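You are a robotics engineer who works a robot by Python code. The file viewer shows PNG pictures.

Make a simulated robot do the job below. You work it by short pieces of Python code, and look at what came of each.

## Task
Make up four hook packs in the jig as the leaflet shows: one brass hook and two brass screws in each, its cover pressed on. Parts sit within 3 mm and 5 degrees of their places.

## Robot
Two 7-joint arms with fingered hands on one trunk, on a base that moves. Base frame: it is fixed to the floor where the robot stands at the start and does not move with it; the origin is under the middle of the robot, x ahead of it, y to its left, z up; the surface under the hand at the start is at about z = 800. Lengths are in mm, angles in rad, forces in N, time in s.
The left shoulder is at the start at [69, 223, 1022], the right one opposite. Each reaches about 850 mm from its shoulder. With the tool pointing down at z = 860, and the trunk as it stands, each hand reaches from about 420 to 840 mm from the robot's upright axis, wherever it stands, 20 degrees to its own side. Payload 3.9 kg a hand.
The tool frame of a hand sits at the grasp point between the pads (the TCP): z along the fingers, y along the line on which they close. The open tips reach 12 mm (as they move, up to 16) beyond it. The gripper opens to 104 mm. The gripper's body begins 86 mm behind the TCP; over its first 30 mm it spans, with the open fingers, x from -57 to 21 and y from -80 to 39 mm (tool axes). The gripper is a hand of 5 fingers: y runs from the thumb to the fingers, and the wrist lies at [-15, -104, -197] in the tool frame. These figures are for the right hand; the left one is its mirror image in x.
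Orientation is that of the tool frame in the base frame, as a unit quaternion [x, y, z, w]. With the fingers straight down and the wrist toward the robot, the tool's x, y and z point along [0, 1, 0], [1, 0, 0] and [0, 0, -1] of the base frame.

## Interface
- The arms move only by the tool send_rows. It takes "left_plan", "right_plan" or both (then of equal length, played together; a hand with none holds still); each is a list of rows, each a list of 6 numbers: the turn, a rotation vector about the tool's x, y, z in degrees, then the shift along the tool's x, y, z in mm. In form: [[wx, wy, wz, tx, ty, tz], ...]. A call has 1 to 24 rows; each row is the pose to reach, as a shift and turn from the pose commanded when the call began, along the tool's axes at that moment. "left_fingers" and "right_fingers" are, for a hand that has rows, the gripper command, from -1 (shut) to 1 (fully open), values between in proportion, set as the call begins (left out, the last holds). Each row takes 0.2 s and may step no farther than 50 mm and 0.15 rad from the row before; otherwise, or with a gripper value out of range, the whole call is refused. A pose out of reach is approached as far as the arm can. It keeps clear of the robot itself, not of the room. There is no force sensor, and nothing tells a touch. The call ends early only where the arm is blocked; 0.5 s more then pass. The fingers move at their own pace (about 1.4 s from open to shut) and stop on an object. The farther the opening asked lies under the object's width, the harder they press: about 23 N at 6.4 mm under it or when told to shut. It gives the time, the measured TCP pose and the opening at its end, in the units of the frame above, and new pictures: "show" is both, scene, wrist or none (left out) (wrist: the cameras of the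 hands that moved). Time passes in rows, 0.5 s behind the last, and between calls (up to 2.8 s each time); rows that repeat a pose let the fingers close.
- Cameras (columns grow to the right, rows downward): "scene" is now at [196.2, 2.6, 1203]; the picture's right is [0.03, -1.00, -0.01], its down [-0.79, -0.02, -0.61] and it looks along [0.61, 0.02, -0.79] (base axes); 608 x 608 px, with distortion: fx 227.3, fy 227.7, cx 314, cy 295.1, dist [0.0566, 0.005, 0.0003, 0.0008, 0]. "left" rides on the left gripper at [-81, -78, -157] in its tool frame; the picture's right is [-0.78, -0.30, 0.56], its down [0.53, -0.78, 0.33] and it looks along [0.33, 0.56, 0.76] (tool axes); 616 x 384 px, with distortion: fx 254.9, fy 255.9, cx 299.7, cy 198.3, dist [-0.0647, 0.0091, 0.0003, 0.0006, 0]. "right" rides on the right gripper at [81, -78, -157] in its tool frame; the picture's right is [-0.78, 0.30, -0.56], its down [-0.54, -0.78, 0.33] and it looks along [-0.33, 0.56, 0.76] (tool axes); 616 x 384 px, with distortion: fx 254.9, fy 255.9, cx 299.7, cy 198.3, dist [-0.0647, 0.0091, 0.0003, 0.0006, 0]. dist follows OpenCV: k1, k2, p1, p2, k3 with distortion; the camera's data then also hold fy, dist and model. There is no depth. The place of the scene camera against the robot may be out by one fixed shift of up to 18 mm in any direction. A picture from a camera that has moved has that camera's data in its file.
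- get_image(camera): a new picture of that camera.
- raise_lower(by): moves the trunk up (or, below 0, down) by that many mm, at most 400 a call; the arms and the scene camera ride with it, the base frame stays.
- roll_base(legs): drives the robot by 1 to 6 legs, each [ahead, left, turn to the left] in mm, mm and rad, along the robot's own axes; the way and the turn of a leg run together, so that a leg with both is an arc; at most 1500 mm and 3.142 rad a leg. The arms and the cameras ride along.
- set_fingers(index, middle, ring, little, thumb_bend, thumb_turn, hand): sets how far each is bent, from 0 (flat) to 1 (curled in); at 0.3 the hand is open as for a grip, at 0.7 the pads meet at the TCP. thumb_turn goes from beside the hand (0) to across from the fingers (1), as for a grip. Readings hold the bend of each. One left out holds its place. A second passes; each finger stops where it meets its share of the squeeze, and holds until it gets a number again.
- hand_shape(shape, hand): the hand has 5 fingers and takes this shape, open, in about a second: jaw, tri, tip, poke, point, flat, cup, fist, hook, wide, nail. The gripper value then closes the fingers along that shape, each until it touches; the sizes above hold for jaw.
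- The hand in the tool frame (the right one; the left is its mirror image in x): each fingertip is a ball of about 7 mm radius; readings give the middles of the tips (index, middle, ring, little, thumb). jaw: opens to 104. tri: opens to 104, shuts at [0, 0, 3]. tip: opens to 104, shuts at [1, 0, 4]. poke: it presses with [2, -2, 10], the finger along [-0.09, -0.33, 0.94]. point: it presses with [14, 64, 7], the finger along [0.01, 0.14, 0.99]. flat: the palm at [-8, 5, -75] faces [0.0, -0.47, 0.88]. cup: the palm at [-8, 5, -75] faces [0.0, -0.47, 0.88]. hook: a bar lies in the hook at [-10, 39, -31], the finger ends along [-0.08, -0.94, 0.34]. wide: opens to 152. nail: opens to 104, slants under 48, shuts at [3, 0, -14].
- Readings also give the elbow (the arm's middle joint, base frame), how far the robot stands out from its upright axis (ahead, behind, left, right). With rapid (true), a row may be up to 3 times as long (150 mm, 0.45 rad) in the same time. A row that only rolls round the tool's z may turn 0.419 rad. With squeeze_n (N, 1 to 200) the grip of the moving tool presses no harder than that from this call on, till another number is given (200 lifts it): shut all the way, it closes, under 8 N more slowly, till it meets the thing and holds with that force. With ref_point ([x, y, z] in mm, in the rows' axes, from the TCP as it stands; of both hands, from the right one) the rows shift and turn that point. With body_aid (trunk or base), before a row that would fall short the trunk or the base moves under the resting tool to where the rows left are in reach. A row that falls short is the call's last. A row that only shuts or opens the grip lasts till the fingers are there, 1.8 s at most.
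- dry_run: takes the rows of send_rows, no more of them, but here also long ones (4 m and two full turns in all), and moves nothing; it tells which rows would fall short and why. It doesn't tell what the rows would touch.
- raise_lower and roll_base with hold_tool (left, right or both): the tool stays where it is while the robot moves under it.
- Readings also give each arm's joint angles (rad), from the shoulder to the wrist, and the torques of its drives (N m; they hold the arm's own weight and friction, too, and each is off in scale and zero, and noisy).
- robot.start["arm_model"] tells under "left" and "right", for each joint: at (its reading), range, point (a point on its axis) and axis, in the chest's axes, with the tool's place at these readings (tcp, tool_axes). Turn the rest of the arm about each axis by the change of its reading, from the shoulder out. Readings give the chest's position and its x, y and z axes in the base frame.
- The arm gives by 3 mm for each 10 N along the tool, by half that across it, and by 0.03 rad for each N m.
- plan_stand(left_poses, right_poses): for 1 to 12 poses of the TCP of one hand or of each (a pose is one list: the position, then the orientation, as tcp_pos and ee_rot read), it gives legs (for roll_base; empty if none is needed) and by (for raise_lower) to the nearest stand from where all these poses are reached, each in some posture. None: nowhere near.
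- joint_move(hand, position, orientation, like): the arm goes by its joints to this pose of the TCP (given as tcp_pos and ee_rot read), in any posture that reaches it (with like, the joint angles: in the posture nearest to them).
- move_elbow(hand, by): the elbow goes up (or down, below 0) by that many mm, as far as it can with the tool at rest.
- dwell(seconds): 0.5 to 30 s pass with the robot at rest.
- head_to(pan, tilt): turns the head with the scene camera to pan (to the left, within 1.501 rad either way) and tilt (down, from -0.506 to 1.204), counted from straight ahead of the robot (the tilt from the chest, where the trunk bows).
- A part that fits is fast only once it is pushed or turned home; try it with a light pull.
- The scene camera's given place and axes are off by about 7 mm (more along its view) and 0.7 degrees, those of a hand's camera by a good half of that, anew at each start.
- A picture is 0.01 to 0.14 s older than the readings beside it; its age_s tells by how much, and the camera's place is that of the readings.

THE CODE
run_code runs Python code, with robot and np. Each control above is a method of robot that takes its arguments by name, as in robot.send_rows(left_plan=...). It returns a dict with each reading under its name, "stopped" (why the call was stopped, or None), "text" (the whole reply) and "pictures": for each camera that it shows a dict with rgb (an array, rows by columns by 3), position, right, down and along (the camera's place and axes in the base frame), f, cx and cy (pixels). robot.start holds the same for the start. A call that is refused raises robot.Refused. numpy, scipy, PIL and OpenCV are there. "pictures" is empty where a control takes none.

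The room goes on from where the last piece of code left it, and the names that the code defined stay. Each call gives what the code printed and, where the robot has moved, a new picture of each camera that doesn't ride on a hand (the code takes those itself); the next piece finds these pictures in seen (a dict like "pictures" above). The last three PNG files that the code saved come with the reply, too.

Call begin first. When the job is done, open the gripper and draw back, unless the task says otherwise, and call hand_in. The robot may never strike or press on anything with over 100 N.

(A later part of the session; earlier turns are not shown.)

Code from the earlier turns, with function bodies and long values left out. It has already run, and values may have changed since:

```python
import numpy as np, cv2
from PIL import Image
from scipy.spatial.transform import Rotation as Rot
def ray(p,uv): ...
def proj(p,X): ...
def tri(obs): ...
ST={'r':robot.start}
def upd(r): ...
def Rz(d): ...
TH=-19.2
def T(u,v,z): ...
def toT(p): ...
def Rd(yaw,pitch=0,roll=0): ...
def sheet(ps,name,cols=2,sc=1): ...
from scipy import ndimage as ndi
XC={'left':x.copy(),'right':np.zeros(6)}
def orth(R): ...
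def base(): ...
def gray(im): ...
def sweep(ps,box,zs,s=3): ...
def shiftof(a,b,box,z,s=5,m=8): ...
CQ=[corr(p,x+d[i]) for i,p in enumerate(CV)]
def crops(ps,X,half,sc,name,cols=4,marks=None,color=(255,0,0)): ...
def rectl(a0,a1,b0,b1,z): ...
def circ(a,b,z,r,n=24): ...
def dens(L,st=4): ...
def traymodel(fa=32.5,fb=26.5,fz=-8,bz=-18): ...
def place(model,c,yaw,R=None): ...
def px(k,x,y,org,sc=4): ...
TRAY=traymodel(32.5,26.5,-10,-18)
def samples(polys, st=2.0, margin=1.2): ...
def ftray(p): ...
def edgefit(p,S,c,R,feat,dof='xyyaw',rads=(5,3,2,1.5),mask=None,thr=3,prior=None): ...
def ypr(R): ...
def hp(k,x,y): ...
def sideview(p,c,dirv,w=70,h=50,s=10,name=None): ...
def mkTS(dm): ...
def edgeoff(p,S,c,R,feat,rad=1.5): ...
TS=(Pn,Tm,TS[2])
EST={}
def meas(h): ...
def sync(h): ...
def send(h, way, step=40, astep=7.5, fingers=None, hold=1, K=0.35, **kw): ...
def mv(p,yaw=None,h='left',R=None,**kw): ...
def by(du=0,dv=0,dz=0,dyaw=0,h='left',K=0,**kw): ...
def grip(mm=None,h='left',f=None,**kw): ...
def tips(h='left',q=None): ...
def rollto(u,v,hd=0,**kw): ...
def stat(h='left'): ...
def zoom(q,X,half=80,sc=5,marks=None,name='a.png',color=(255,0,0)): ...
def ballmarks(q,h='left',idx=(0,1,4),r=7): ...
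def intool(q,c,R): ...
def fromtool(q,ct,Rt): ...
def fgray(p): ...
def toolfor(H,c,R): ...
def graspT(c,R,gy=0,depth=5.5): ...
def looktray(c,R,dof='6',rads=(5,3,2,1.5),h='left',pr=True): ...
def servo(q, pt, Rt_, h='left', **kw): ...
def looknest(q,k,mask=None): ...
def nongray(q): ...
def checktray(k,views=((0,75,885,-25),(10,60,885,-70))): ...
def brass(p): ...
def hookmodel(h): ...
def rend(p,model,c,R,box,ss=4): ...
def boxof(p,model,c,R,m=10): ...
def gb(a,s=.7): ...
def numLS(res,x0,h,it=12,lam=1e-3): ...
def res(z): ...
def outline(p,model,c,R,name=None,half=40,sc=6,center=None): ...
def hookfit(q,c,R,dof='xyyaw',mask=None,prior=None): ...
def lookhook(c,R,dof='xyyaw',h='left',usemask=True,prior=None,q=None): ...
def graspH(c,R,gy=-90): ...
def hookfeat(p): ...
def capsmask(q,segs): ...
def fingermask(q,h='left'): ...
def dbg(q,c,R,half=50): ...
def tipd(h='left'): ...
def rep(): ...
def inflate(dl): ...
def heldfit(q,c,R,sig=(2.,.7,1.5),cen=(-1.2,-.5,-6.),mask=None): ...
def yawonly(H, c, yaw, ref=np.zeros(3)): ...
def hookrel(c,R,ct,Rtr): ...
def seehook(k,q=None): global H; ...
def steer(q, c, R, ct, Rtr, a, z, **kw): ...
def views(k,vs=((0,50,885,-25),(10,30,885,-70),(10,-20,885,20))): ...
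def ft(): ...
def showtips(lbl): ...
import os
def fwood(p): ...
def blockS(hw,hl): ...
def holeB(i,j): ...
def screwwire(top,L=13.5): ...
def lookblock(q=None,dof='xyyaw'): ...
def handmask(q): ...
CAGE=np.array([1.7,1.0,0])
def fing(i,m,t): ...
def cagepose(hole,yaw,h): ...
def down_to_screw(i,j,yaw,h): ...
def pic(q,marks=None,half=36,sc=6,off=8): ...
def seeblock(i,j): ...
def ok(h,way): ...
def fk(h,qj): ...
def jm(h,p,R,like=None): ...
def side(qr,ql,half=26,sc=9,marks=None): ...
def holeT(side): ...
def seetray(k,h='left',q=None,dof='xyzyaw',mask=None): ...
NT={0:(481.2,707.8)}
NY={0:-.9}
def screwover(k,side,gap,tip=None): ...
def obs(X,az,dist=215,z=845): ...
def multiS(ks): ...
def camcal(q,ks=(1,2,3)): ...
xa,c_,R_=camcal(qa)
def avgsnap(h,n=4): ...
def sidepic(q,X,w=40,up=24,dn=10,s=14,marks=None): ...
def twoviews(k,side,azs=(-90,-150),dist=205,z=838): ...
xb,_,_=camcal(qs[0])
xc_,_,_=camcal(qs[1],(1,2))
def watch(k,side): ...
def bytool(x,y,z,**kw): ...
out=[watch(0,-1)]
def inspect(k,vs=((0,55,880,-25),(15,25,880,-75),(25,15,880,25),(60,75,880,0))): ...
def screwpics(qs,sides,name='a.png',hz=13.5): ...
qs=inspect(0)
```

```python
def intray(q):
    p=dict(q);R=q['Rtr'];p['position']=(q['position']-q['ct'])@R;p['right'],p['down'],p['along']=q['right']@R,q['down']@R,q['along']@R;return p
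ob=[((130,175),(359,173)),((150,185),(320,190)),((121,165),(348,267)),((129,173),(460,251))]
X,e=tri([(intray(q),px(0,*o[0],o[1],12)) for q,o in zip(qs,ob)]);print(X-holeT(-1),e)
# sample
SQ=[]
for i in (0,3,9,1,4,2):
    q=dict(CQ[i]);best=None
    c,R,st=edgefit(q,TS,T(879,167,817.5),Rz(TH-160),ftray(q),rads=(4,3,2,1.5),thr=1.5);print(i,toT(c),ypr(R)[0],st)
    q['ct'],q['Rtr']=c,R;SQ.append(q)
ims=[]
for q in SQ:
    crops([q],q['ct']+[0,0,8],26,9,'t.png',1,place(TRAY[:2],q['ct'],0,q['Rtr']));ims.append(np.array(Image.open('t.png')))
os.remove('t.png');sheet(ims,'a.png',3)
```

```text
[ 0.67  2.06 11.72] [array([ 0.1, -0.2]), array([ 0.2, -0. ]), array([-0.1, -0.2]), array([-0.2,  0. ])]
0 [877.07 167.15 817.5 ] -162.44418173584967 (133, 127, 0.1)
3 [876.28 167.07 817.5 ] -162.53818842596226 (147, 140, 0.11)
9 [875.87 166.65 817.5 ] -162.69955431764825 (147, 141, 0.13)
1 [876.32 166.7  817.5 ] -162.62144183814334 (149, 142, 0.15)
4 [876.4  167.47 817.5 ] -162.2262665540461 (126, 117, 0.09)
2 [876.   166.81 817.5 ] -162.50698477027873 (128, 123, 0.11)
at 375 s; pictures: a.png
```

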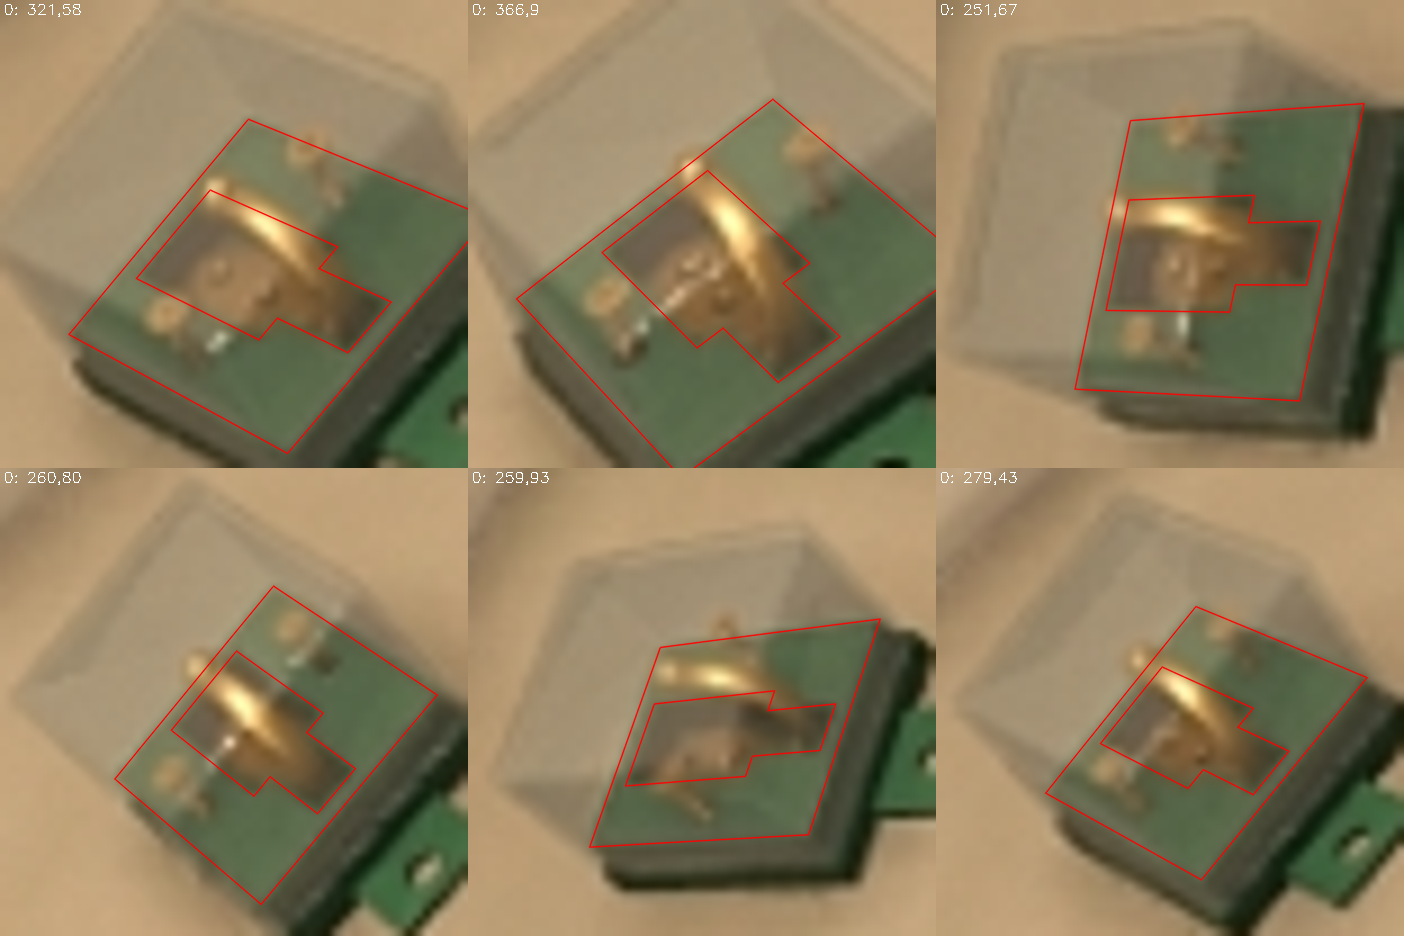

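```python
obs_=[((321,58),(163,317),(305,152)),((366,9),(136,298),(335,150)),((251,67),(204,335),(247,132)),((260,80),(171,307),(291,160))]
for q,o in zip(SQ,obs_):
    p=intray(q)
    for uv,sd_ in ((o[1],-1),(o[2],1)):
        d_=ray(p,px(0,*uv,o[0],9))[0];o_=p['position']-holeT(sd_)
        t=-(o_[:2]@d_[:2])/(d_[:2]@d_[:2]);print(o_+t*d_,end=' ')
    print()
```

```text
[-0.21 -0.66 12.07] [-0.26 -0.6  11.41] 
[-0.08 -0.38 12.11] [-0.28 -0.87 11.25] 
[ 0.02  0.11 11.32] [-0.25 -0.78 11.  ] 
[ 0.01  0.33 11.32] [-0.04 -0.29 11.53]
at 375 s; pictures: none, as the robot has not moved
```

```python
def overhole(k,side,h,cage=None,n=1,**kw):
    cage=CAGE if cage is None else np.array(cage)
    for _ in range(n):
        q=seetray(k);hole=q['ct']+q['Rtr']@holeT(side);Rt=Rd(33*side)
        servo(q,hole+[0,0,h]-Rt@cage,Rt,step=kw.get('step',5),hold=2)
def headpic(k,side,hz=11.6):
    q=seetray(k,q=avgsnap('left',2));hole=q['ct']+q['Rtr']@holeT(side);print('hole in tool',(hole-q['tcp'])@q['Rt'])
    return pic(q,[circ(0,0,hz,3.75)+hole,circ(0,0,0,2.3)+hole],half=20,sc=9,off=4)
hole=T(*NT[0],826)+Rz(TH+NY[0])@holeT(-1);pt,Rt_=cagepose(hole,-33,40)
send('left',[(pt+[0,0,20],Rt_),(pt,Rt_)],step=25)
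overhole(0,-1,28);overhole(0,-1,14.5,n=2)
out=[headpic(0,-1)]
for b in (.675,.683,.69):
    fing(b,b+.005,b);out.append(headpic(0,-1))
sheet(out,'a.png',4)
```

```text
tray left [479.94 707.24 825.06] -0.86 (104, 103, 0.04)
   tray left [481.35 708.46 826.09] -1.05 (64, 64, 0.04)
   tray left [481.01 707.34 825.22] -1.15 (55, 55, 0.04)
   tray left [480.25 707.56 825.77] -1.38 (52, 49, 0.05)
hole in tool [ 1.69  1.29 13.92]
tips [[-5.9, 10.5, 4.3], [10.7, 9.3, 3.9], [-0.5, -13.0, 2.4]] [0.67, 0.68, 0.95, 0.96, 0.66, 1.0] 8.7
   tray left [480.05 707.46 826.06] -1.37 (50, 48, 0.05)
hole in tool [ 1.5   1.16 13.64]
tips [[-5.3, 9.8, 3.9], [10.7, 9.3, 3.9], [-1.0, -10.9, 2.7]] [0.68, 0.68, 0.95, 0.96, 0.67, 1.0] 6.0
   tray left [480.21 707.61 825.67] -1.09 (50, 49, 0.03)
hole in tool [ 1.74  1.29 14.03]
tips [[-6.1, 8.5, 4.2], [10.9, 8.6, 4.9], [-0.4, -10.1, 3.2]] [0.69, 0.69, 0.95, 0.96, 0.68, 1.0] 4.2
   tray left [480.22 707.66 825.6 ] -1.01 (51, 51, 0.04)
hole in tool [ 1.8   1.29 14.11]
at 382 s; pictures: scene, a.png
```

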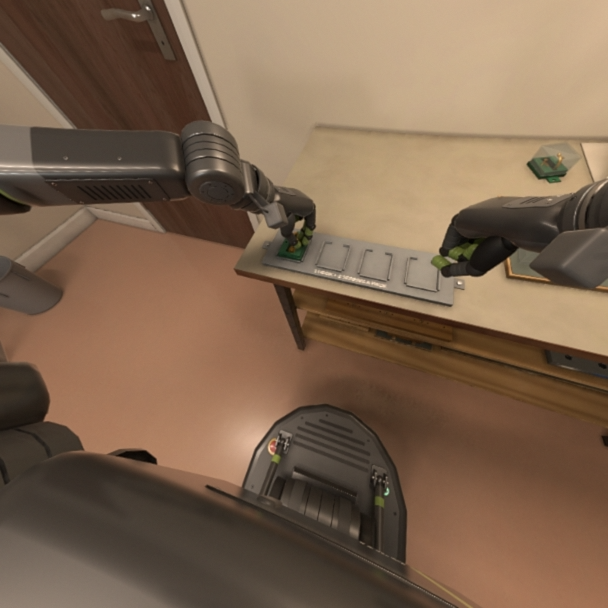

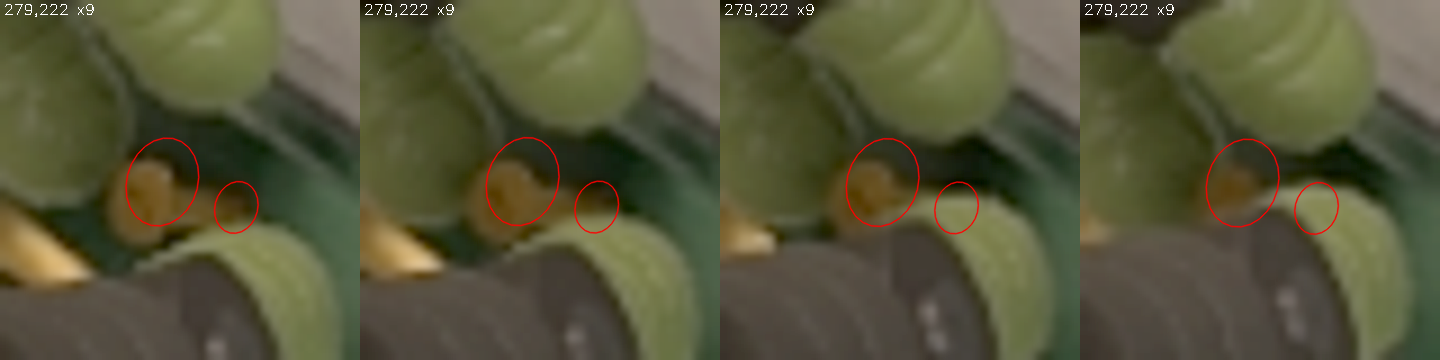

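```python
bytool(-1.2,-.2,0,hold=2);out=[headpic(0,-1)]
fing(.66,.66,.66);out.append(headpic(0,-1))
upd(robot.dwell(seconds=3));out.append(headpic(0,-1))
sheet(out,'a.png',3)
```

```text
tray left [480.51 706.83 826.78] -1.01 (43, 41, 0.04)
hole in tool [ 3.44  1.19 14.17]
tips [[-5.9, 12.8, 3.3], [12.4, 11.9, 4.5], [-1.1, -12.8, 3.0]] [0.66, 0.67, 0.95, 0.96, 0.66, 1.0] 10.6
   tray left [480.4  706.64 827.07] -1.12 (45, 43, 0.04)
hole in tool [ 3.15  1.13 13.86]
   tray left [480.45 706.7  827.02] -1.03 (42, 40, 0.03)
hole in tool [ 3.25  1.16 13.91]
at 387 s; pictures: scene, a.png
```

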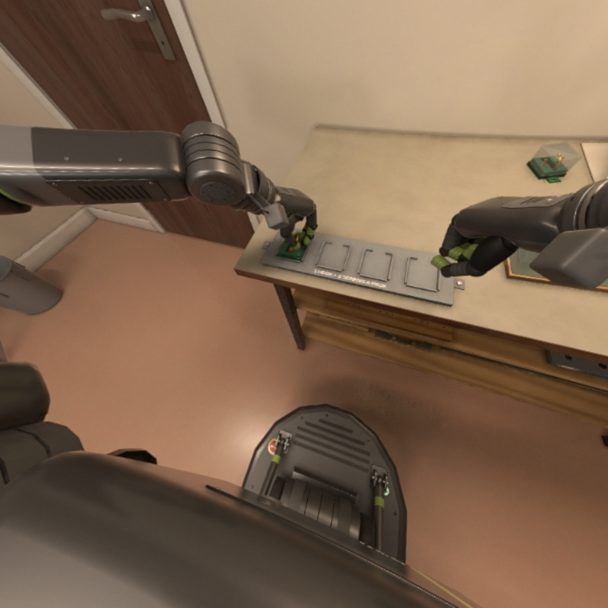

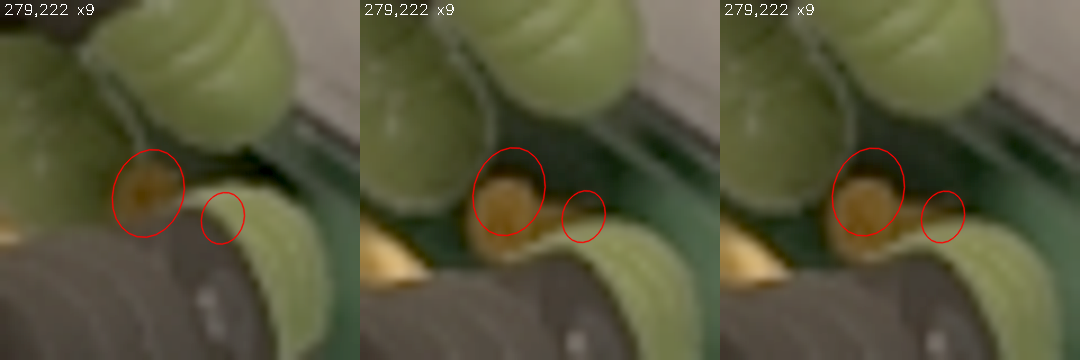

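```python
bytool(-.4,.8,0,hold=2);fing(.69,.695,.69);out=[headpic(0,-1)]
fing(.68,.685,.68);out.append(headpic(0,-1))
fing(.66,.66,.66);out.append(headpic(0,-1))
upd(robot.dwell(seconds=2));out.append(headpic(0,-1))
sheet(out,'a.png',4)
```

```text
tips [[-5.7, 9.2, 4.3], [11.0, 9.2, 4.0], [-1.0, -10.3, 2.6]] [0.68, 0.69, 0.95, 0.96, 0.68, 1.0] 4.4
   tray left [480.87 708.35 826.57] -1.01 (49, 47, 0.06)
hole in tool [ 4.04  0.38 14.88]
tips [[-6.8, 9.3, 4.0], [10.8, 10.1, 3.6], [-1.0, -10.3, 2.6]] [0.68, 0.68, 0.95, 0.96, 0.68, 1.0] 5.5
   tray left [480.96 708.44 826.41] -1.0 (48, 48, 0.06)
hole in tool [ 4.16  0.43 15.04]
tips [[-6.4, 12.5, 3.5], [10.5, 11.7, 4.1], [-1.3, -13.2, 3.4]] [0.66, 0.67, 0.95, 0.96, 0.66, 1.0] 10.4
   tray left [480.82 708.19 826.77] -1.26 (44, 42, 0.05)
hole in tool [ 3.84  0.36 14.68]
   tray left [480.74 708.08 826.95] -1.38 (48, 44, 0.05)
hole in tool [ 3.68  0.32 14.5 ]
at 392 s; pictures: scene, a.png
```

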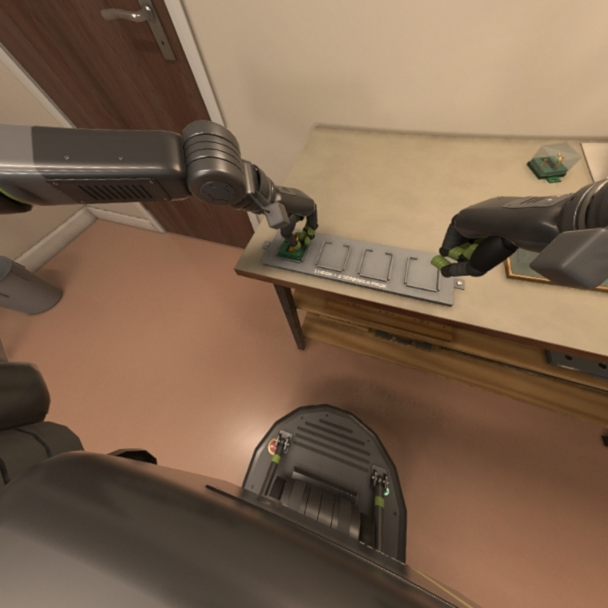

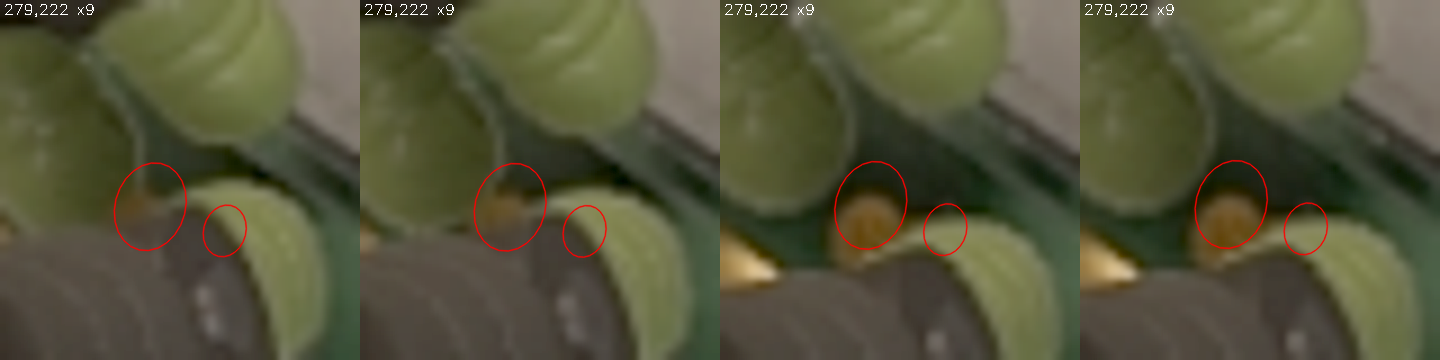

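```python
overhole(0,-1,12.6,cage=(1.5,1.5,0),n=2);out=[headpic(0,-1)]
fing(.685,.69,.685);fing(.70,.708,.70);out.append(headpic(0,-1))
fing(.69,.695,.69);out.append(headpic(0,-1))
fing(.68,.685,.68);out.append(headpic(0,-1))
fing(.66,.66,.66);out.append(headpic(0,-1))
upd(robot.dwell(seconds=2));out.append(headpic(0,-1))
sheet(out,'a.png',3)
```

```text
tray left [480.83 708.18 826.75] -1.26 (45, 43, 0.05)
   tray left [479.25 706.47 825.79] -1.0 (51, 48, 0.05)
   tray left [480.99 706.45 825.44] -1.25 (51, 47, 0.06)
hole in tool [ 1.72  1.33 12.26]
tips [[-6.3, 10.0, 4.1], [11.4, 9.4, 3.8], [-1.2, -11.1, 3.5]] [0.68, 0.69, 0.95, 0.96, 0.67, 1.0] 6.8
tips [[-5.7, 6.7, 4.2], [10.5, 7.1, 3.5], [-1.4, -8.1, 2.5]] [0.7, 0.7, 0.95, 0.96, 0.69, 1.0] 1.1
   tray left [481.36 706.77 824.77] -1.18 (51, 50, 0.04)
hole in tool [ 2.16  1.4  12.91]
tips [[-5.9, 8.4, 3.3], [11.5, 8.0, 4.1], [-1.4, -9.3, 2.7]] [0.69, 0.69, 0.95, 0.96, 0.69, 1.0] 2.9
   tray left [481.38 706.76 824.75] -1.22 (49, 47, 0.04)
hole in tool [ 2.16  1.42 12.93]
tips [[-5.8, 9.9, 3.9], [11.1, 9.0, 4.5], [-1.3, -11.0, 3.1]] [0.67, 0.68, 0.95, 0.96, 0.68, 1.0] 6.6
   tray left [481.24 706.68 825.04] -1.18 (46, 44, 0.04)
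hole in tool [ 2.03  1.36 12.64]
tips [[-5.6, 12.0, 3.9], [10.9, 12.2, 4.0], [-0.2, -13.2, 2.5]] [0.66, 0.66, 0.95, 0.96, 0.66, 1.0] 10.6
   tray left [481.1  706.5  825.28] -1.4 (52, 47, 0.06)
hole in tool [ 1.77  1.29 12.4 ]
   tray left [481.05 706.65 825.28] -1.06 (46, 43, 0.05)
hole in tool [ 1.92  1.25 12.4 ]
at 401 s; pictures: scene, a.png
```

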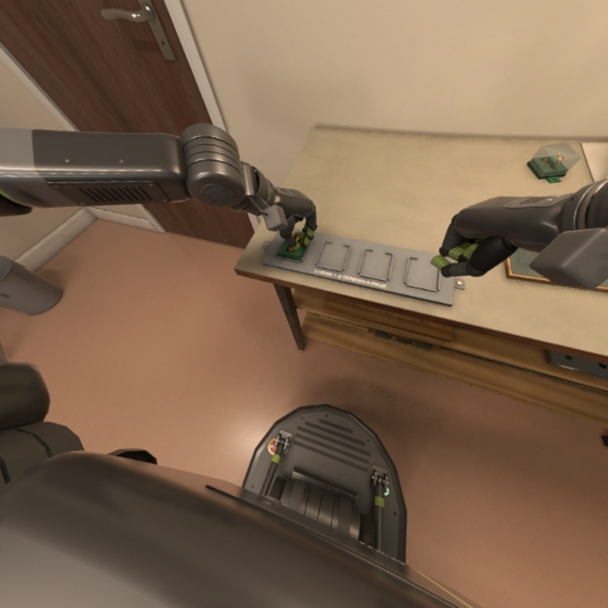

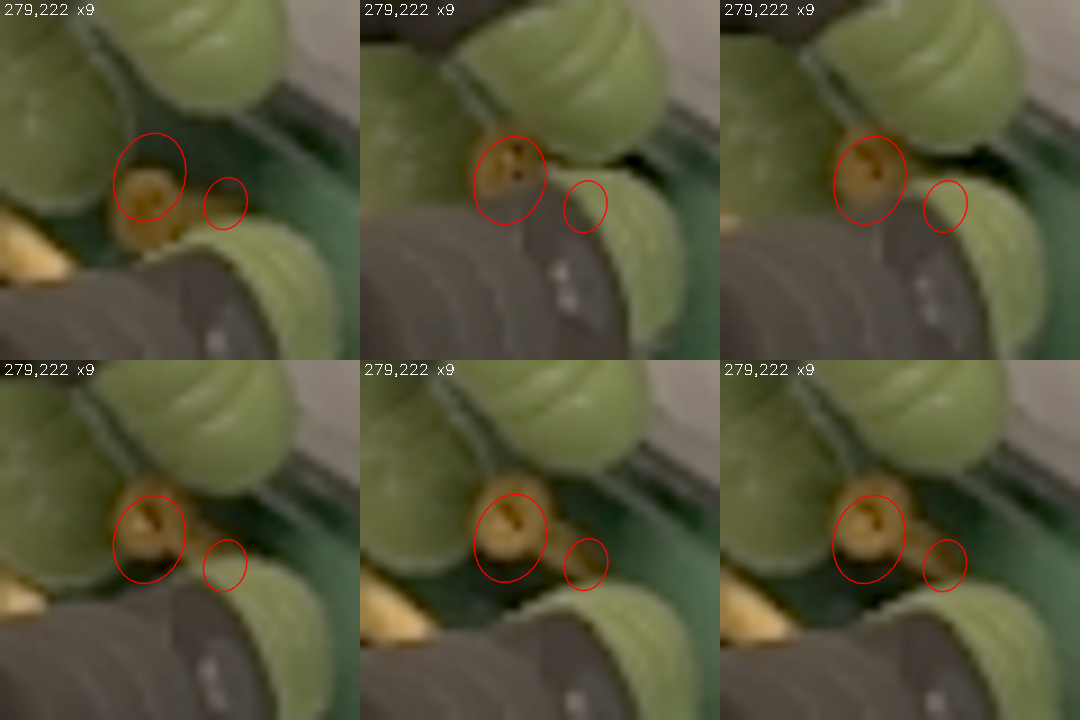

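```python
overhole(0,-1,12.6,cage=(0.9,4.0,0),n=2);out=[headpic(0,-1)]
fing(.685,.69,.685);fing(.70,.708,.70);out.append(headpic(0,-1))
fing(.69,.695,.69);out.append(headpic(0,-1))
fing(.68,.685,.68);out.append(headpic(0,-1))
fing(.66,.66,.66);out.append(headpic(0,-1))
upd(robot.dwell(seconds=10));out.append(headpic(0,-1))
sheet(out,'a.png',3)
```

```text
tray left [481.02 706.52 825.39] -1.32 (51, 47, 0.05)
   tray left [480.28 707.17 825.98] -1.04 (40, 40, 0.04)
   tray left [481.57 706.87 826.29] -1.13 (43, 42, 0.04)
hole in tool [-0.06  3.39 11.48]
tips [[-6.2, 10.4, 4.4], [10.8, 9.0, 4.7], [-1.3, -11.6, 3.3]] [0.67, 0.69, 0.95, 0.96, 0.67, 1.0] 6.8
tips [[-6.3, 7.7, 4.0], [11.4, 8.4, 3.8], [-1.0, -7.7, 2.2]] [0.69, 0.7, 0.95, 0.96, 0.69, 1.0] 2.0
   tray left [481.81 707.   825.75] -0.98 (43, 43, 0.04)
hole in tool [ 0.21  3.55 12.02]
tips [[-6.7, 8.9, 4.3], [11.4, 9.0, 3.8], [-1.3, -9.4, 2.7]] [0.68, 0.69, 0.95, 0.96, 0.69, 1.0] 4.0
   tray left [481.82 706.96 825.74] -1.09 (42, 42, 0.04)
hole in tool [ 0.16  3.55 12.03]
tips [[-6.7, 8.9, 4.3], [11.4, 9.0, 3.8], [-1.0, -10.6, 2.7]] [0.68, 0.68, 0.95, 0.96, 0.68, 1.0] 5.4
   tray left [481.69 706.88 826.04] -1.14 (44, 44, 0.04)
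hole in tool [ 0.02  3.48 11.73]
tips [[-7.0, 13.4, 3.9], [11.4, 11.6, 3.6], [0.5, -12.7, 3.0]] [0.65, 0.66, 0.95, 0.96, 0.66, 1.0] 11.5
   tray left [481.64 706.72 826.22] -1.37 (48, 45, 0.07)
hole in tool [-0.18  3.46 11.55]
   tray left [481.61 706.69 826.25] -1.38 (48, 45, 0.06)
hole in tool [-0.22  3.45 11.52]
at 417 s; pictures: scene, a.png
```

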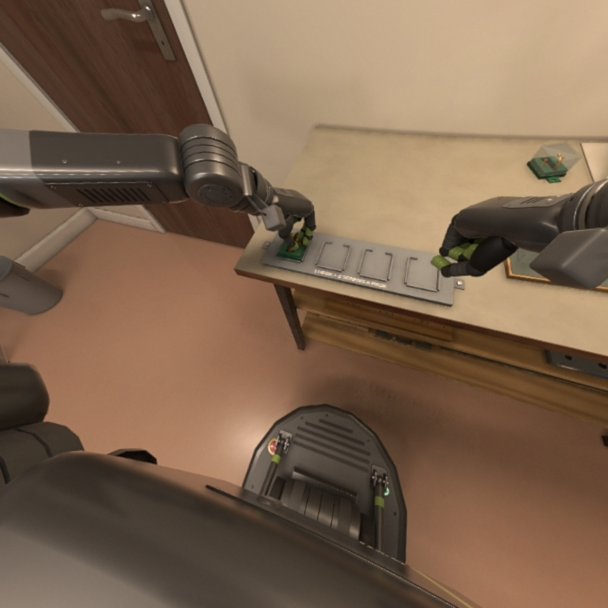

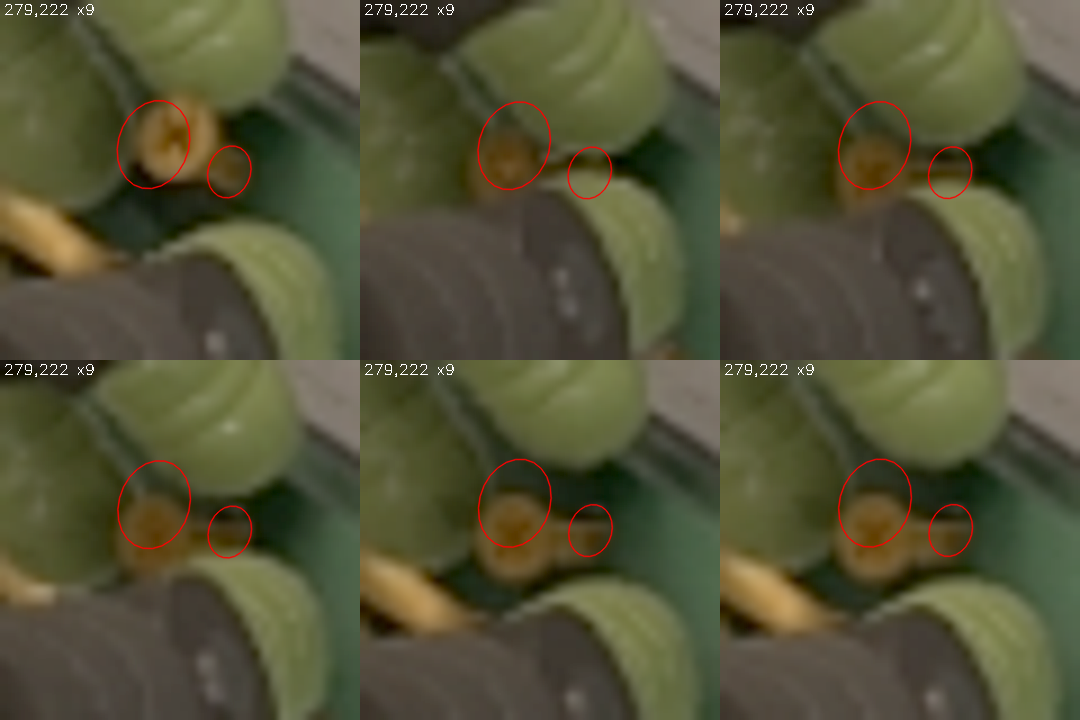

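```python
def fbrass(p):
    im=p.get('f32',p['rgb'].astype(np.float32));return im[...,0]-.55*im[...,1]-.45*im[...,2]
def screwmodel(L=25.,rs=1.75,rh=3.6):
    return [np.r_[circ(0,0,0,rh,14),circ(0,0,-.4,rh,14),circ(0,0,-2.2,rs,8)],np.r_[circ(0,0,-2,rs,10),circ(0,0,-L,rs,10)]]
def fitscrew(qs,side,show=None):
    # head centre (x,y,z) and shank offset at the rim, in the tray frame, from the silhouettes
    h0=holeT(side);D=[]
    for q in qs:
        p=intray(q);uv=proj(p,[h0+[0,0,12],h0]);u0,v0=(uv.min(0)-11).astype(int);u1,v1=(uv.max(0)+12).astype(int)
        if u0<0 or v0<0 or u1>615 or v1>383: continue
        box=(u0,v0,u1,v1);F=hookfeat(q)[v0:v1,u0:u1]
        hk=rend(p,inflate(1.5),np.array([0,0,-10.]),np.eye(3),box)>.05
        W=~(hk|q['hm'][v0:v1,u0:u1]);D.append((p,box,F,W,q))
    def mdl(z,dl):
        top=h0+z[:3];base=h0+[z[3],z[4],0];ax=(top-base)/np.linalg.norm(top-base)
        Rr=Rot.from_rotvec(np.cross([0,0,1.],ax)).as_matrix()
        return ([circ(0,0,0,3.6+dl,14)@Rr.T+top,np.r_[circ(0,0,-.3,3.6+dl,14),circ(0,0,-2.2,1.75+dl,8)]@Rr.T+top],[np.r_[circ(0,0,-2,1.75+dl,10)@Rr.T+top,circ(0,0,0,1.75+dl,10)+base]],[])
    z=np.array([0,0,11.6,0,0,.2])
    for sg in (2,1,.6):
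        def res(z):
            m=mdl(z,z[5]);return np.r_[np.concatenate([gb((rend(p,m,np.zeros(3),np.eye(3),box)-F)*W,sg).ravel() for p,box,F,W,_ in D]),z[3:5]*1.5]
        z,r0,A=numLS(res,z,np.full(6,.15))
    off=np.hypot(*z[:2]);print(f'screw {side}: head',z[:3],'off %.2f'%off,'rim',z[3:5],'lean(by head) %.1f'%np.degrees((off-.7)/z[2]),'dil %.2f'%z[5],'views',len(D))
    if show is not None:
        for p,box,F,W,q in D:
            crops([p],h0+[0,0,7],14,11,'t.png',1,[circ(z[0],z[1],z[2],3.6)+h0,circ(0,0,0,2.4)+h0]);show.append(np.array(Image.open('t.png')))
        os.remove('t.png')
    return z
def inspect(k,vs=((0,55,880,-25),(15,25,880,-75),(25,15,880,25),(60,75,880,0))):
    qs=[]
    for du,dv,z,y in vs:
        mv((NT[k][0]+du,NT[k][1]+dv,z),y,hold=2);q=avgsnap('left',2);q['hm']=handmask(q)
        m=ndi.binary_dilation((hookfeat(q)>.5)|q['hm'],iterations=1)
        ct,Rtr,st=edgefit(q,TS,T(*NT[k],826),Rz(TH+NY[k]),ftray(q),mask=m,rads=(5,3,2,1.5),dof='xy',thr=2)
        q['ct'],q['Rtr'],st=edgefit(q,TS,ct,Rtr,ftray(q),mask=m,rads=(2,1.5),dof='xyzyaw',thr=2);qs.append(q)
    print('tray',np.mean([toT(q['ct']) for q in qs],0),np.mean([ypr(q['Rtr'])[0] for q in qs]).round(2))
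    return qs
for q in qs: q['hm']=np.zeros((384,616),bool)
out=[];fitscrew(qs,-1,out)
by(dz=15,step=5);by(dz=25,step=10)
qs=inspect(0);fitscrew(qs,-1,out);sheet(out,'a.png',4)
```

```text
screw -1: head [ 0.5   2.12 11.83] off 2.17 rim [0.19 0.2 ] lean(by head) 7.1 dil -0.24 views 4
tray [481.07 707.33 826.84] -0.85
screw -1: head [-1.77  2.22 10.99] off 2.84 rim [-0.15  0.17] lean(by head) 11.1 dil -0.26 views 4
at 428 s; pictures: scene, a.png
```

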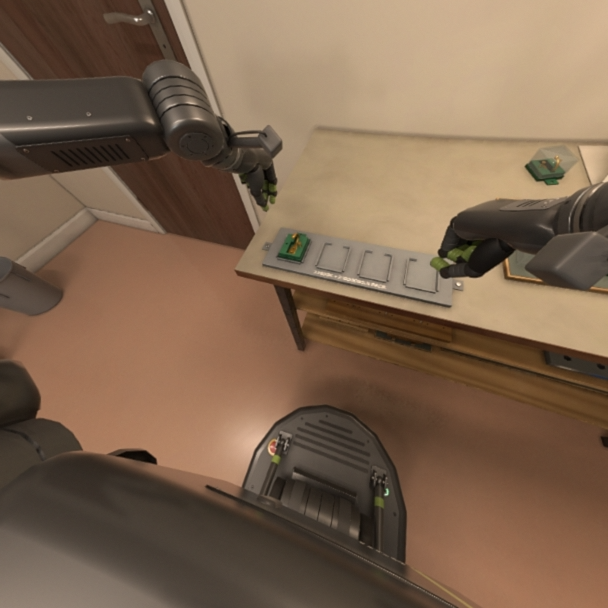

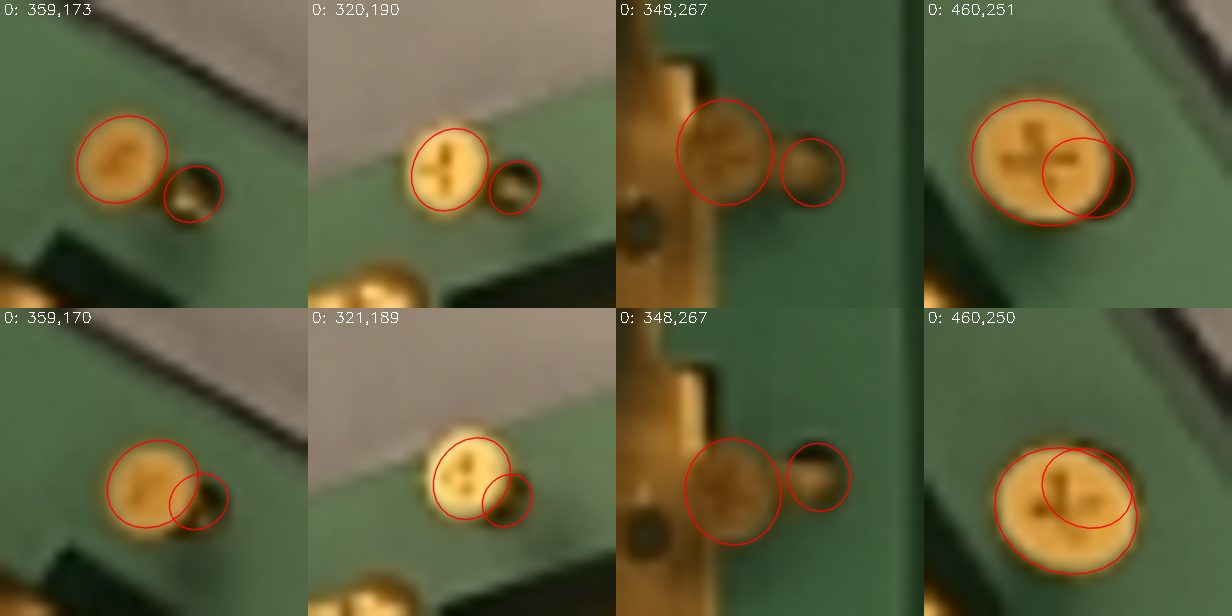

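```python
fing(.63,.63,.70)
pt,Rt_=cagepose(T(*NT[0],826)+Rz(TH+NY[0])@holeT(-1),-33,40)
send('left',[(pt+[0,0,20],Rt_),(pt,Rt_)],step=25)
overhole(0,-1,28,cage=(-1.5,8.5,0));overhole(0,-1,14.2,cage=(-1.5,8.5,0),n=2)
qs_=twoviews(0,-1,azs=(-150,))
def watch2(k,side):
    q=seetray(k,'right',avgsnap('right',3),dof='xyyaw');a=sidepic(q,q['ct']+q['Rtr']@holeT(side),w=20,up=18,dn=4,s=12)
    b=headpic(k,side);return np.vstack([a,b[40:280,40:280]])
out=[watch2(0,-1)]
for k in range(5):
    bytool(0,.9,0,hold=2);out.append(watch2(0,-1))
sheet(out,'a.png',6)
```

```text
tips [[-6.0, 16.1, 4.4], [10.6, 16.5, 4.2], [-1.7, -7.7, 3.3]] [0.63, 0.64, 0.95, 0.96, 0.72, 1.0] 9.5
   tray left [480.48 707.68 825.52] -0.93 (108, 107, 0.05)
   tray left [479.98 707.6  827.11] -0.82 (69, 68, 0.06)
   tray left [480.38 706.56 826.86] -1.2 (46, 46, 0.04)
   tray right [479.52 704.86 826.  ] -0.74 (46, 44, 0.06)
   tray right [479.42 704.86 826.  ] -0.8 (46, 44, 0.07)
   tray left [480.97 707.66 826.45] -1.22 (50, 50, 0.03)
hole in tool [-2.06  9.34 14.57]
   tray right [479.58 704.86 826.  ] -0.95 (47, 47, 0.06)
   tray left [480.87 706.56 826.64] -1.14 (51, 51, 0.04)
hole in tool [-1.73  8.47 14.74]
   tray right [479.38 704.89 826.  ] -0.75 (52, 49, 0.04)
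   tray left [481.6  706.66 825.21] -1.11 (53, 53, 0.05)
hole in tool [-1.01  7.14 14.57]
   tray right [479.38 704.87 826.  ] -0.84 (51, 49, 0.06)
   tray left [481.64 706.74 825.19] -1.16 (48, 48, 0.04)
hole in tool [-0.82  6.8  14.3 ]
   tray right [479.34 704.75 826.  ] -1.11 (54, 52, 0.05)
   tray left [482.06 707.71 825.47] -1.24 (54, 54, 0.03)
hole in tool [-1.23  5.46 15.11]
   tray right [479.5  704.78 826.  ] -1.11 (54, 53, 0.06)
   tray left [481.93 707.59 825.77] -1.33 (57, 57, 0.04)
hole in tool [-1.32  4.86 14.37]
at 440 s; pictures: scene, a.png
```

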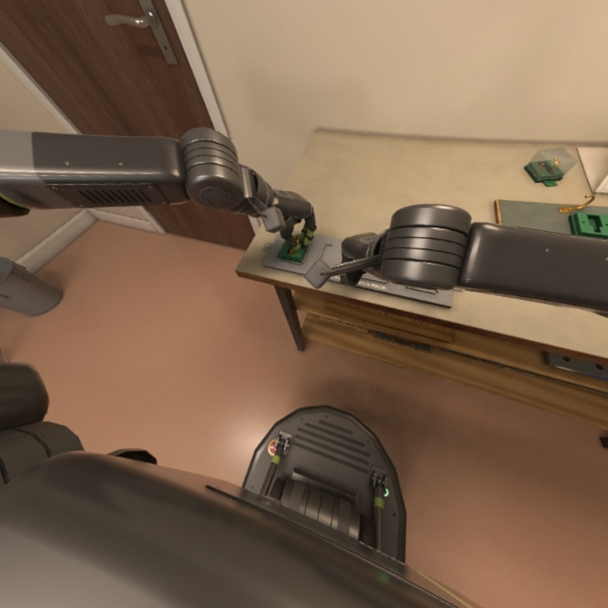

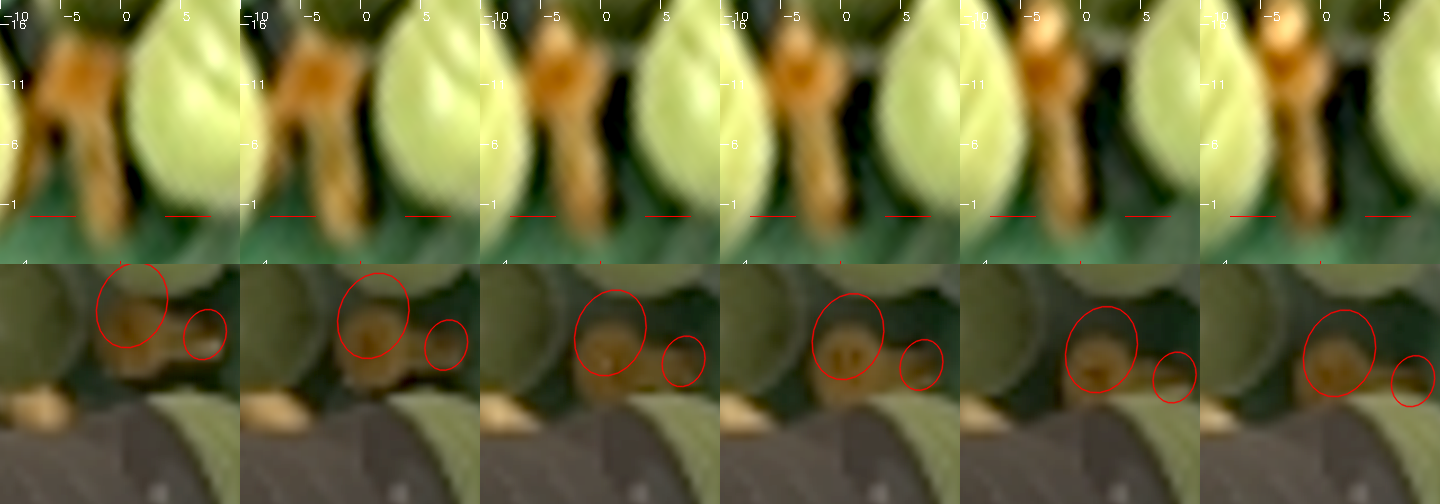

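```python
out=[]
for k in range(4):
    bytool(0,.8,0,hold=2);out.append(watch2(0,-1))
bytool(0,-2,0,step=1,hold=2);out.append(watch2(0,-1))
bytool(0,-2,0,step=1,hold=2);out.append(watch2(0,-1))
sheet(out,'a.png',6)
```

```text
tray right [479.36 704.7  826.  ] -1.29 (55, 53, 0.05)
   tray left [480.67 707.68 825.29] -1.25 (53, 53, 0.05)
hole in tool [-1.16  4.4  13.91]
   tray right [479.53 704.82 826.  ] -0.87 (51, 50, 0.05)
   tray left [481.46 707.28 825.2 ] -1.17 (59, 56, 0.06)
hole in tool [-0.91  2.58 15.02]
   tray right [479.46 704.74 826.  ] -1.13 (54, 54, 0.05)
   tray left [481.61 707.4  824.77] -1.04 (56, 54, 0.05)
hole in tool [-0.54  2.38 15.13]
   tray right [479.94 704.63 826.  ] -1.08 (58, 58, 0.08)
   tray left [480.31 706.37 825.67] -1.19 (53, 50, 0.05)
hole in tool [-0.63  1.96 14.23]
   tray right [479.89 704.57 826.  ] -1.31 (52, 51, 0.06)
   tray left [480.14 707.27 826.1 ] -1.07 (52, 52, 0.08)
hole in tool [-1.46  3.65 13.49]
   tray right [480.   704.68 826.  ] -1.02 (51, 50, 0.05)
   tray left [481.61 708.34 826.26] -1.18 (49, 49, 0.04)
hole in tool [-0.74  5.78 14.14]
at 445 s; pictures: scene, a.png
```

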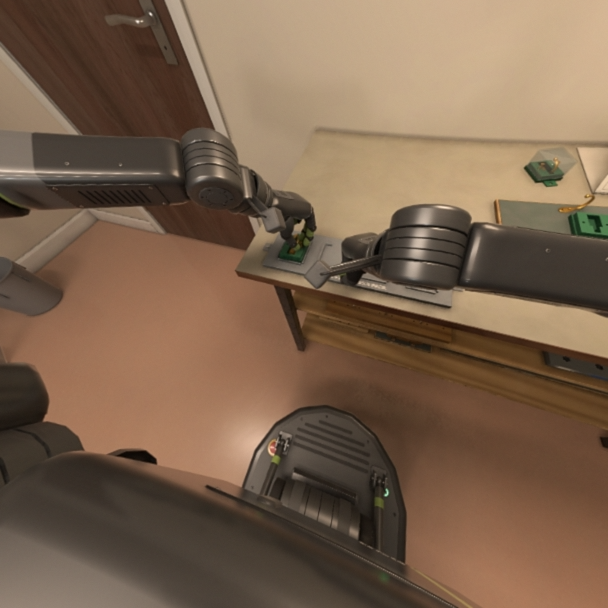

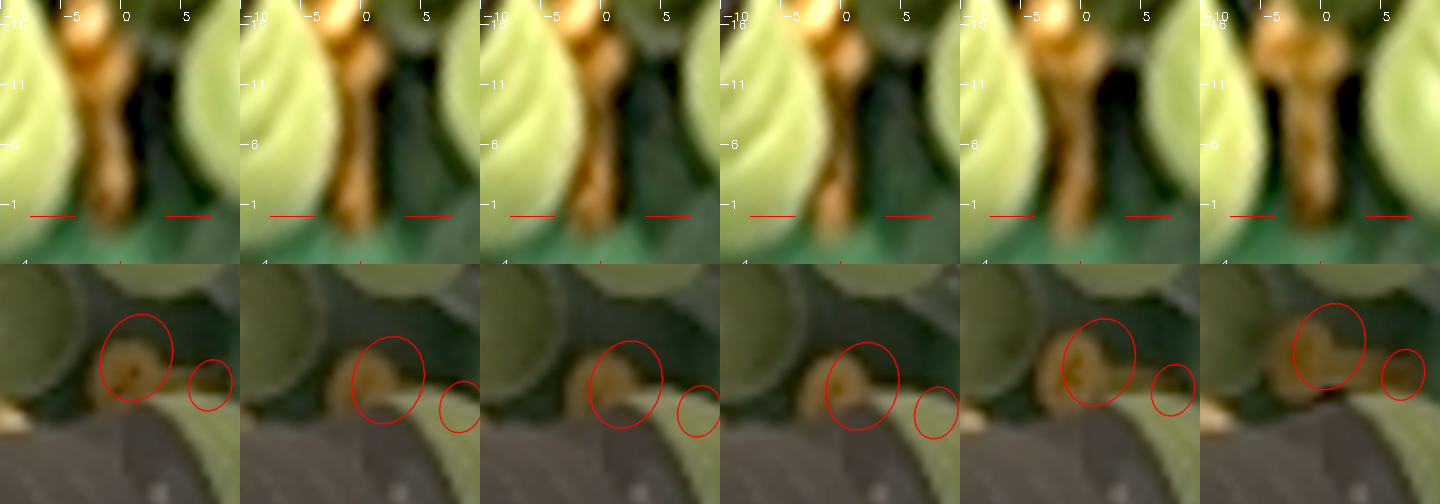

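```python
def seetrayY(k,q=None):
    q=q or avgsnap('left',2);q['hm']=handmask(q)
    m=ndi.binary_dilation((hookfeat(q)>.5)|q['hm'],iterations=1)
    ct,Rtr,st=edgefit(q,TS,T(*NT[k],826),Rz(TH+NY[k]),ftray(q),mask=m,rads=(5,3,2,1.5),dof='xy',thr=2)
    ct,Rtr,st=edgefit(q,TS,ct,Rtr,ftray(q),mask=m,rads=(2,1.5),dof='xyzyaw',thr=2)
    q['ct'],q['Rtr']=ct,Rtr;return q
def limemask(q):
    im=q.get('f32',q['rgb'].astype(np.float32))+1;return (im[...,1]/im[...,0]>.9)
def headfit(q,side,hz,z0=(0,0)):
    p=intray(q);h0=holeT(side);uv=proj(p,h0+[0,0,hz])[0];box=(int(uv[0])-11,int(uv[1])-11,int(uv[0])+12,int(uv[1])+12)
    im=q.get('f32',q['rgb'].astype(np.float32))+1
    F=np.clip((im[...,0]/im[...,1]-1.0)/.5,0,1)*np.clip((.7-im[...,2]/im[...,0])/.3,0,1);F=F[box[1]:box[3],box[0]:box[2]]
    t=ft()[4];tm=capsmask(q,[(t,t+[0,-9,-20],8.2)])[box[1]:box[3],box[0]:box[2]]
    def mdl(z): 
        top=h0+[z[0],z[1],hz];return ([np.r_[circ(0,0,0,3.5,16),circ(0,0,-2.2,1.7,8)]+top],[np.r_[circ(0,0,-2,1.6,8)+top,circ(0,0,0,1.6,8)+h0+[z[0]*.35,z[1]*.35,0]]],[])
    z=np.array(z0,float)
    for sg in (2,1,.6):
        z,r0,A=numLS(lambda z:gb((rend(p,mdl(z),np.zeros(3),np.eye(3),box)-F)*~tm,sg).ravel(),z,np.full(2,.15))
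    return z
def headpic(k,side,hz=None):
    q=seetrayY(k);hole=q['ct']+q['Rtr']@holeT(side);ht=(hole-q['tcp'])@q['Rt']
    hz=hz or 11.6
    if hz=='hang': hz=max(11.6,ht[2]-.5)
    z=headfit(q,side,hz);ST['head']=z;ST['ht']=ht;ST['q']=q
    print('hole in tool',ht,'head ab',z,'off %.2f'%np.hypot(*z),'head in tool',(hole+q['Rtr']@[*z,hz]-q['tcp'])@q['Rt'])
    return pic(q,[circ(*z,hz,3.5)@q['Rtr'].T+hole,circ(0,0,0,2.3)+hole,np.array([hole,hole+[0,0,hz]])],half=20,sc=9,off=4)
NY[0]=-.87;NT[0]=(481.1,707.4)
fing(.66,.66,.66);overhole(0,-1,12.8,cage=(1.6,1.9,0),n=2);out=[headpic(0,-1)]
fing(.685,.69,.685);fing(.70,.708,.70);out.append(headpic(0,-1,'hang'))
by(dz=1.5,hold=2);out.append(headpic(0,-1,'hang'))
sheet(out,'a.png',3)
```

```text
tips [[-5.8, 12.0, 3.4], [11.1, 12.7, 4.0], [-0.8, -13.1, 3.2]] [0.66, 0.66, 0.95, 0.96, 0.66, 1.0] 11.3
   tray left [481.59 708.44 826.1 ] -1.06 (44, 44, 0.04)
   tray left [482.69 706.85 826.7 ] -1.13 (50, 48, 0.05)
hole in tool [ 1.69  0.65 12.25] head ab [1.09 2.05] off 2.32 head in tool [3.99 0.5  0.65]
tips [[-6.7, 9.5, 3.6], [11.1, 9.1, 3.7], [-1.7, -10.9, 3.6]] [0.67, 0.69, 0.95, 0.96, 0.68, 1.0] 6.3
tips [[-6.0, 6.6, 3.9], [9.7, 8.0, 3.7], [0.1, -8.7, 3.6]] [0.69, 0.69, 0.95, 0.96, 0.7, 1.0] 2.5
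hole in tool [ 1.45  1.1  13.23] head ab [-1.08  1.17] off 1.59 head in tool [ 1.85 -0.42  0.5 ]
hole in tool [ 1.09  1.2  14.85] head ab [-0.66  0.16] off 0.68 head in tool [0.86 0.58 0.5 ]
at 452 s; pictures: scene, a.png
```

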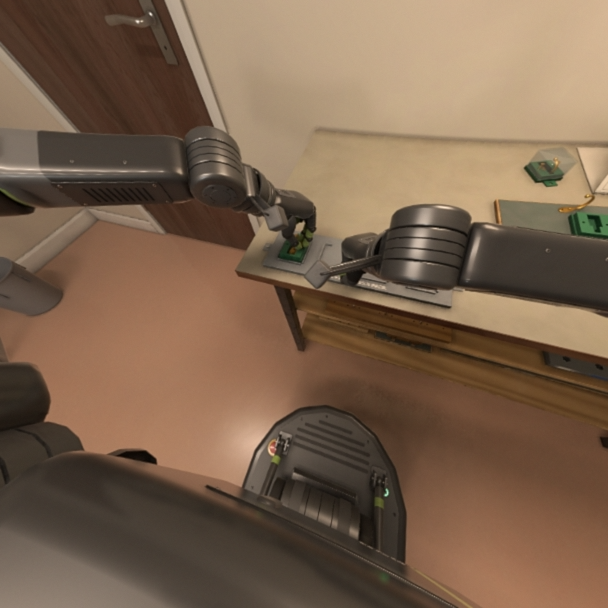

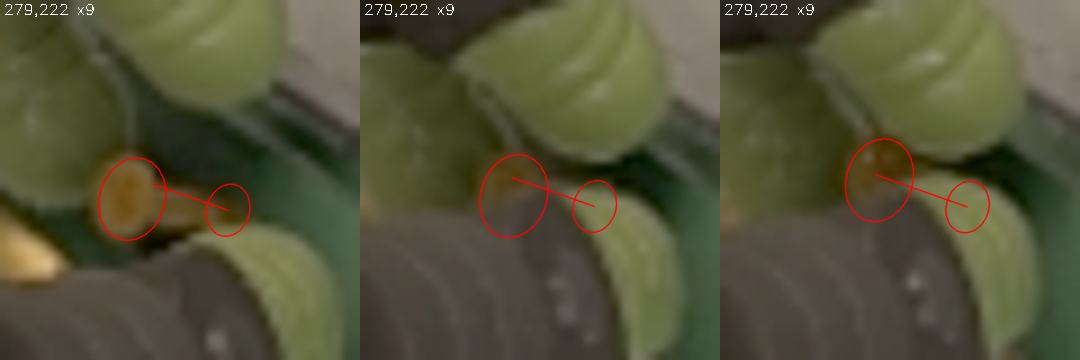

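```python
bytool(.2,.8,0,hold=2);out=[headpic(0,-1,'hang')]
by(dz=-2.6,step=1,hold=2);out.append(headpic(0,-1,'hang'))
fing(.69,.695,.69);out.append(headpic(0,-1))
fing(.68,.685,.68);out.append(headpic(0,-1))
fing(.66,.66,.66);out.append(headpic(0,-1))
upd(robot.dwell(seconds=20));out.append(headpic(0,-1))
sheet(out,'a.png',3)
```

```text
hole in tool [ 1.28  1.21 14.85] head ab [1.38 0.26] off 1.41 head in tool [2.22 2.25 0.5 ]
hole in tool [ 1.68  0.14 12.31] head ab [ 1.33 -0.37] off 1.38 head in tool [2.07 1.46 0.5 ]
tips [[-7.4, 9.2, 3.4], [10.7, 8.1, 4.5], [-0.1, -10.3, 3.0]] [0.69, 0.69, 0.95, 0.96, 0.69, 1.0] 4.2
hole in tool [ 1.48  0.16 12.03] head ab [ 1.63 -0.91] off 1.86 head in tool [1.57 2.03 0.43]
tips [[-7.4, 9.2, 3.4], [9.8, 9.9, 3.7], [-0.1, -10.3, 3.0]] [0.68, 0.68, 0.95, 0.96, 0.68, 1.0] 5.7
hole in tool [ 1.43  0.15 12.03] head ab [ 1.37 -0.9 ] off 1.64 head in tool [1.4  1.8  0.43]
tips [[-6.7, 12.1, 4.4], [10.6, 12.0, 4.0], [0.5, -13.5, 3.3]] [0.66, 0.66, 0.95, 0.96, 0.66, 1.0] 10.8
hole in tool [ 1.37  0.14 11.95] head ab [ 1.51 -0.8 ] off 1.71 head in tool [1.49 1.85 0.35]
hole in tool [ 1.21  0.14 11.85] head ab [ 1.49 -0.72] off 1.65 head in tool [1.38 1.79 0.25]
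at 478 s; pictures: scene, a.png
```

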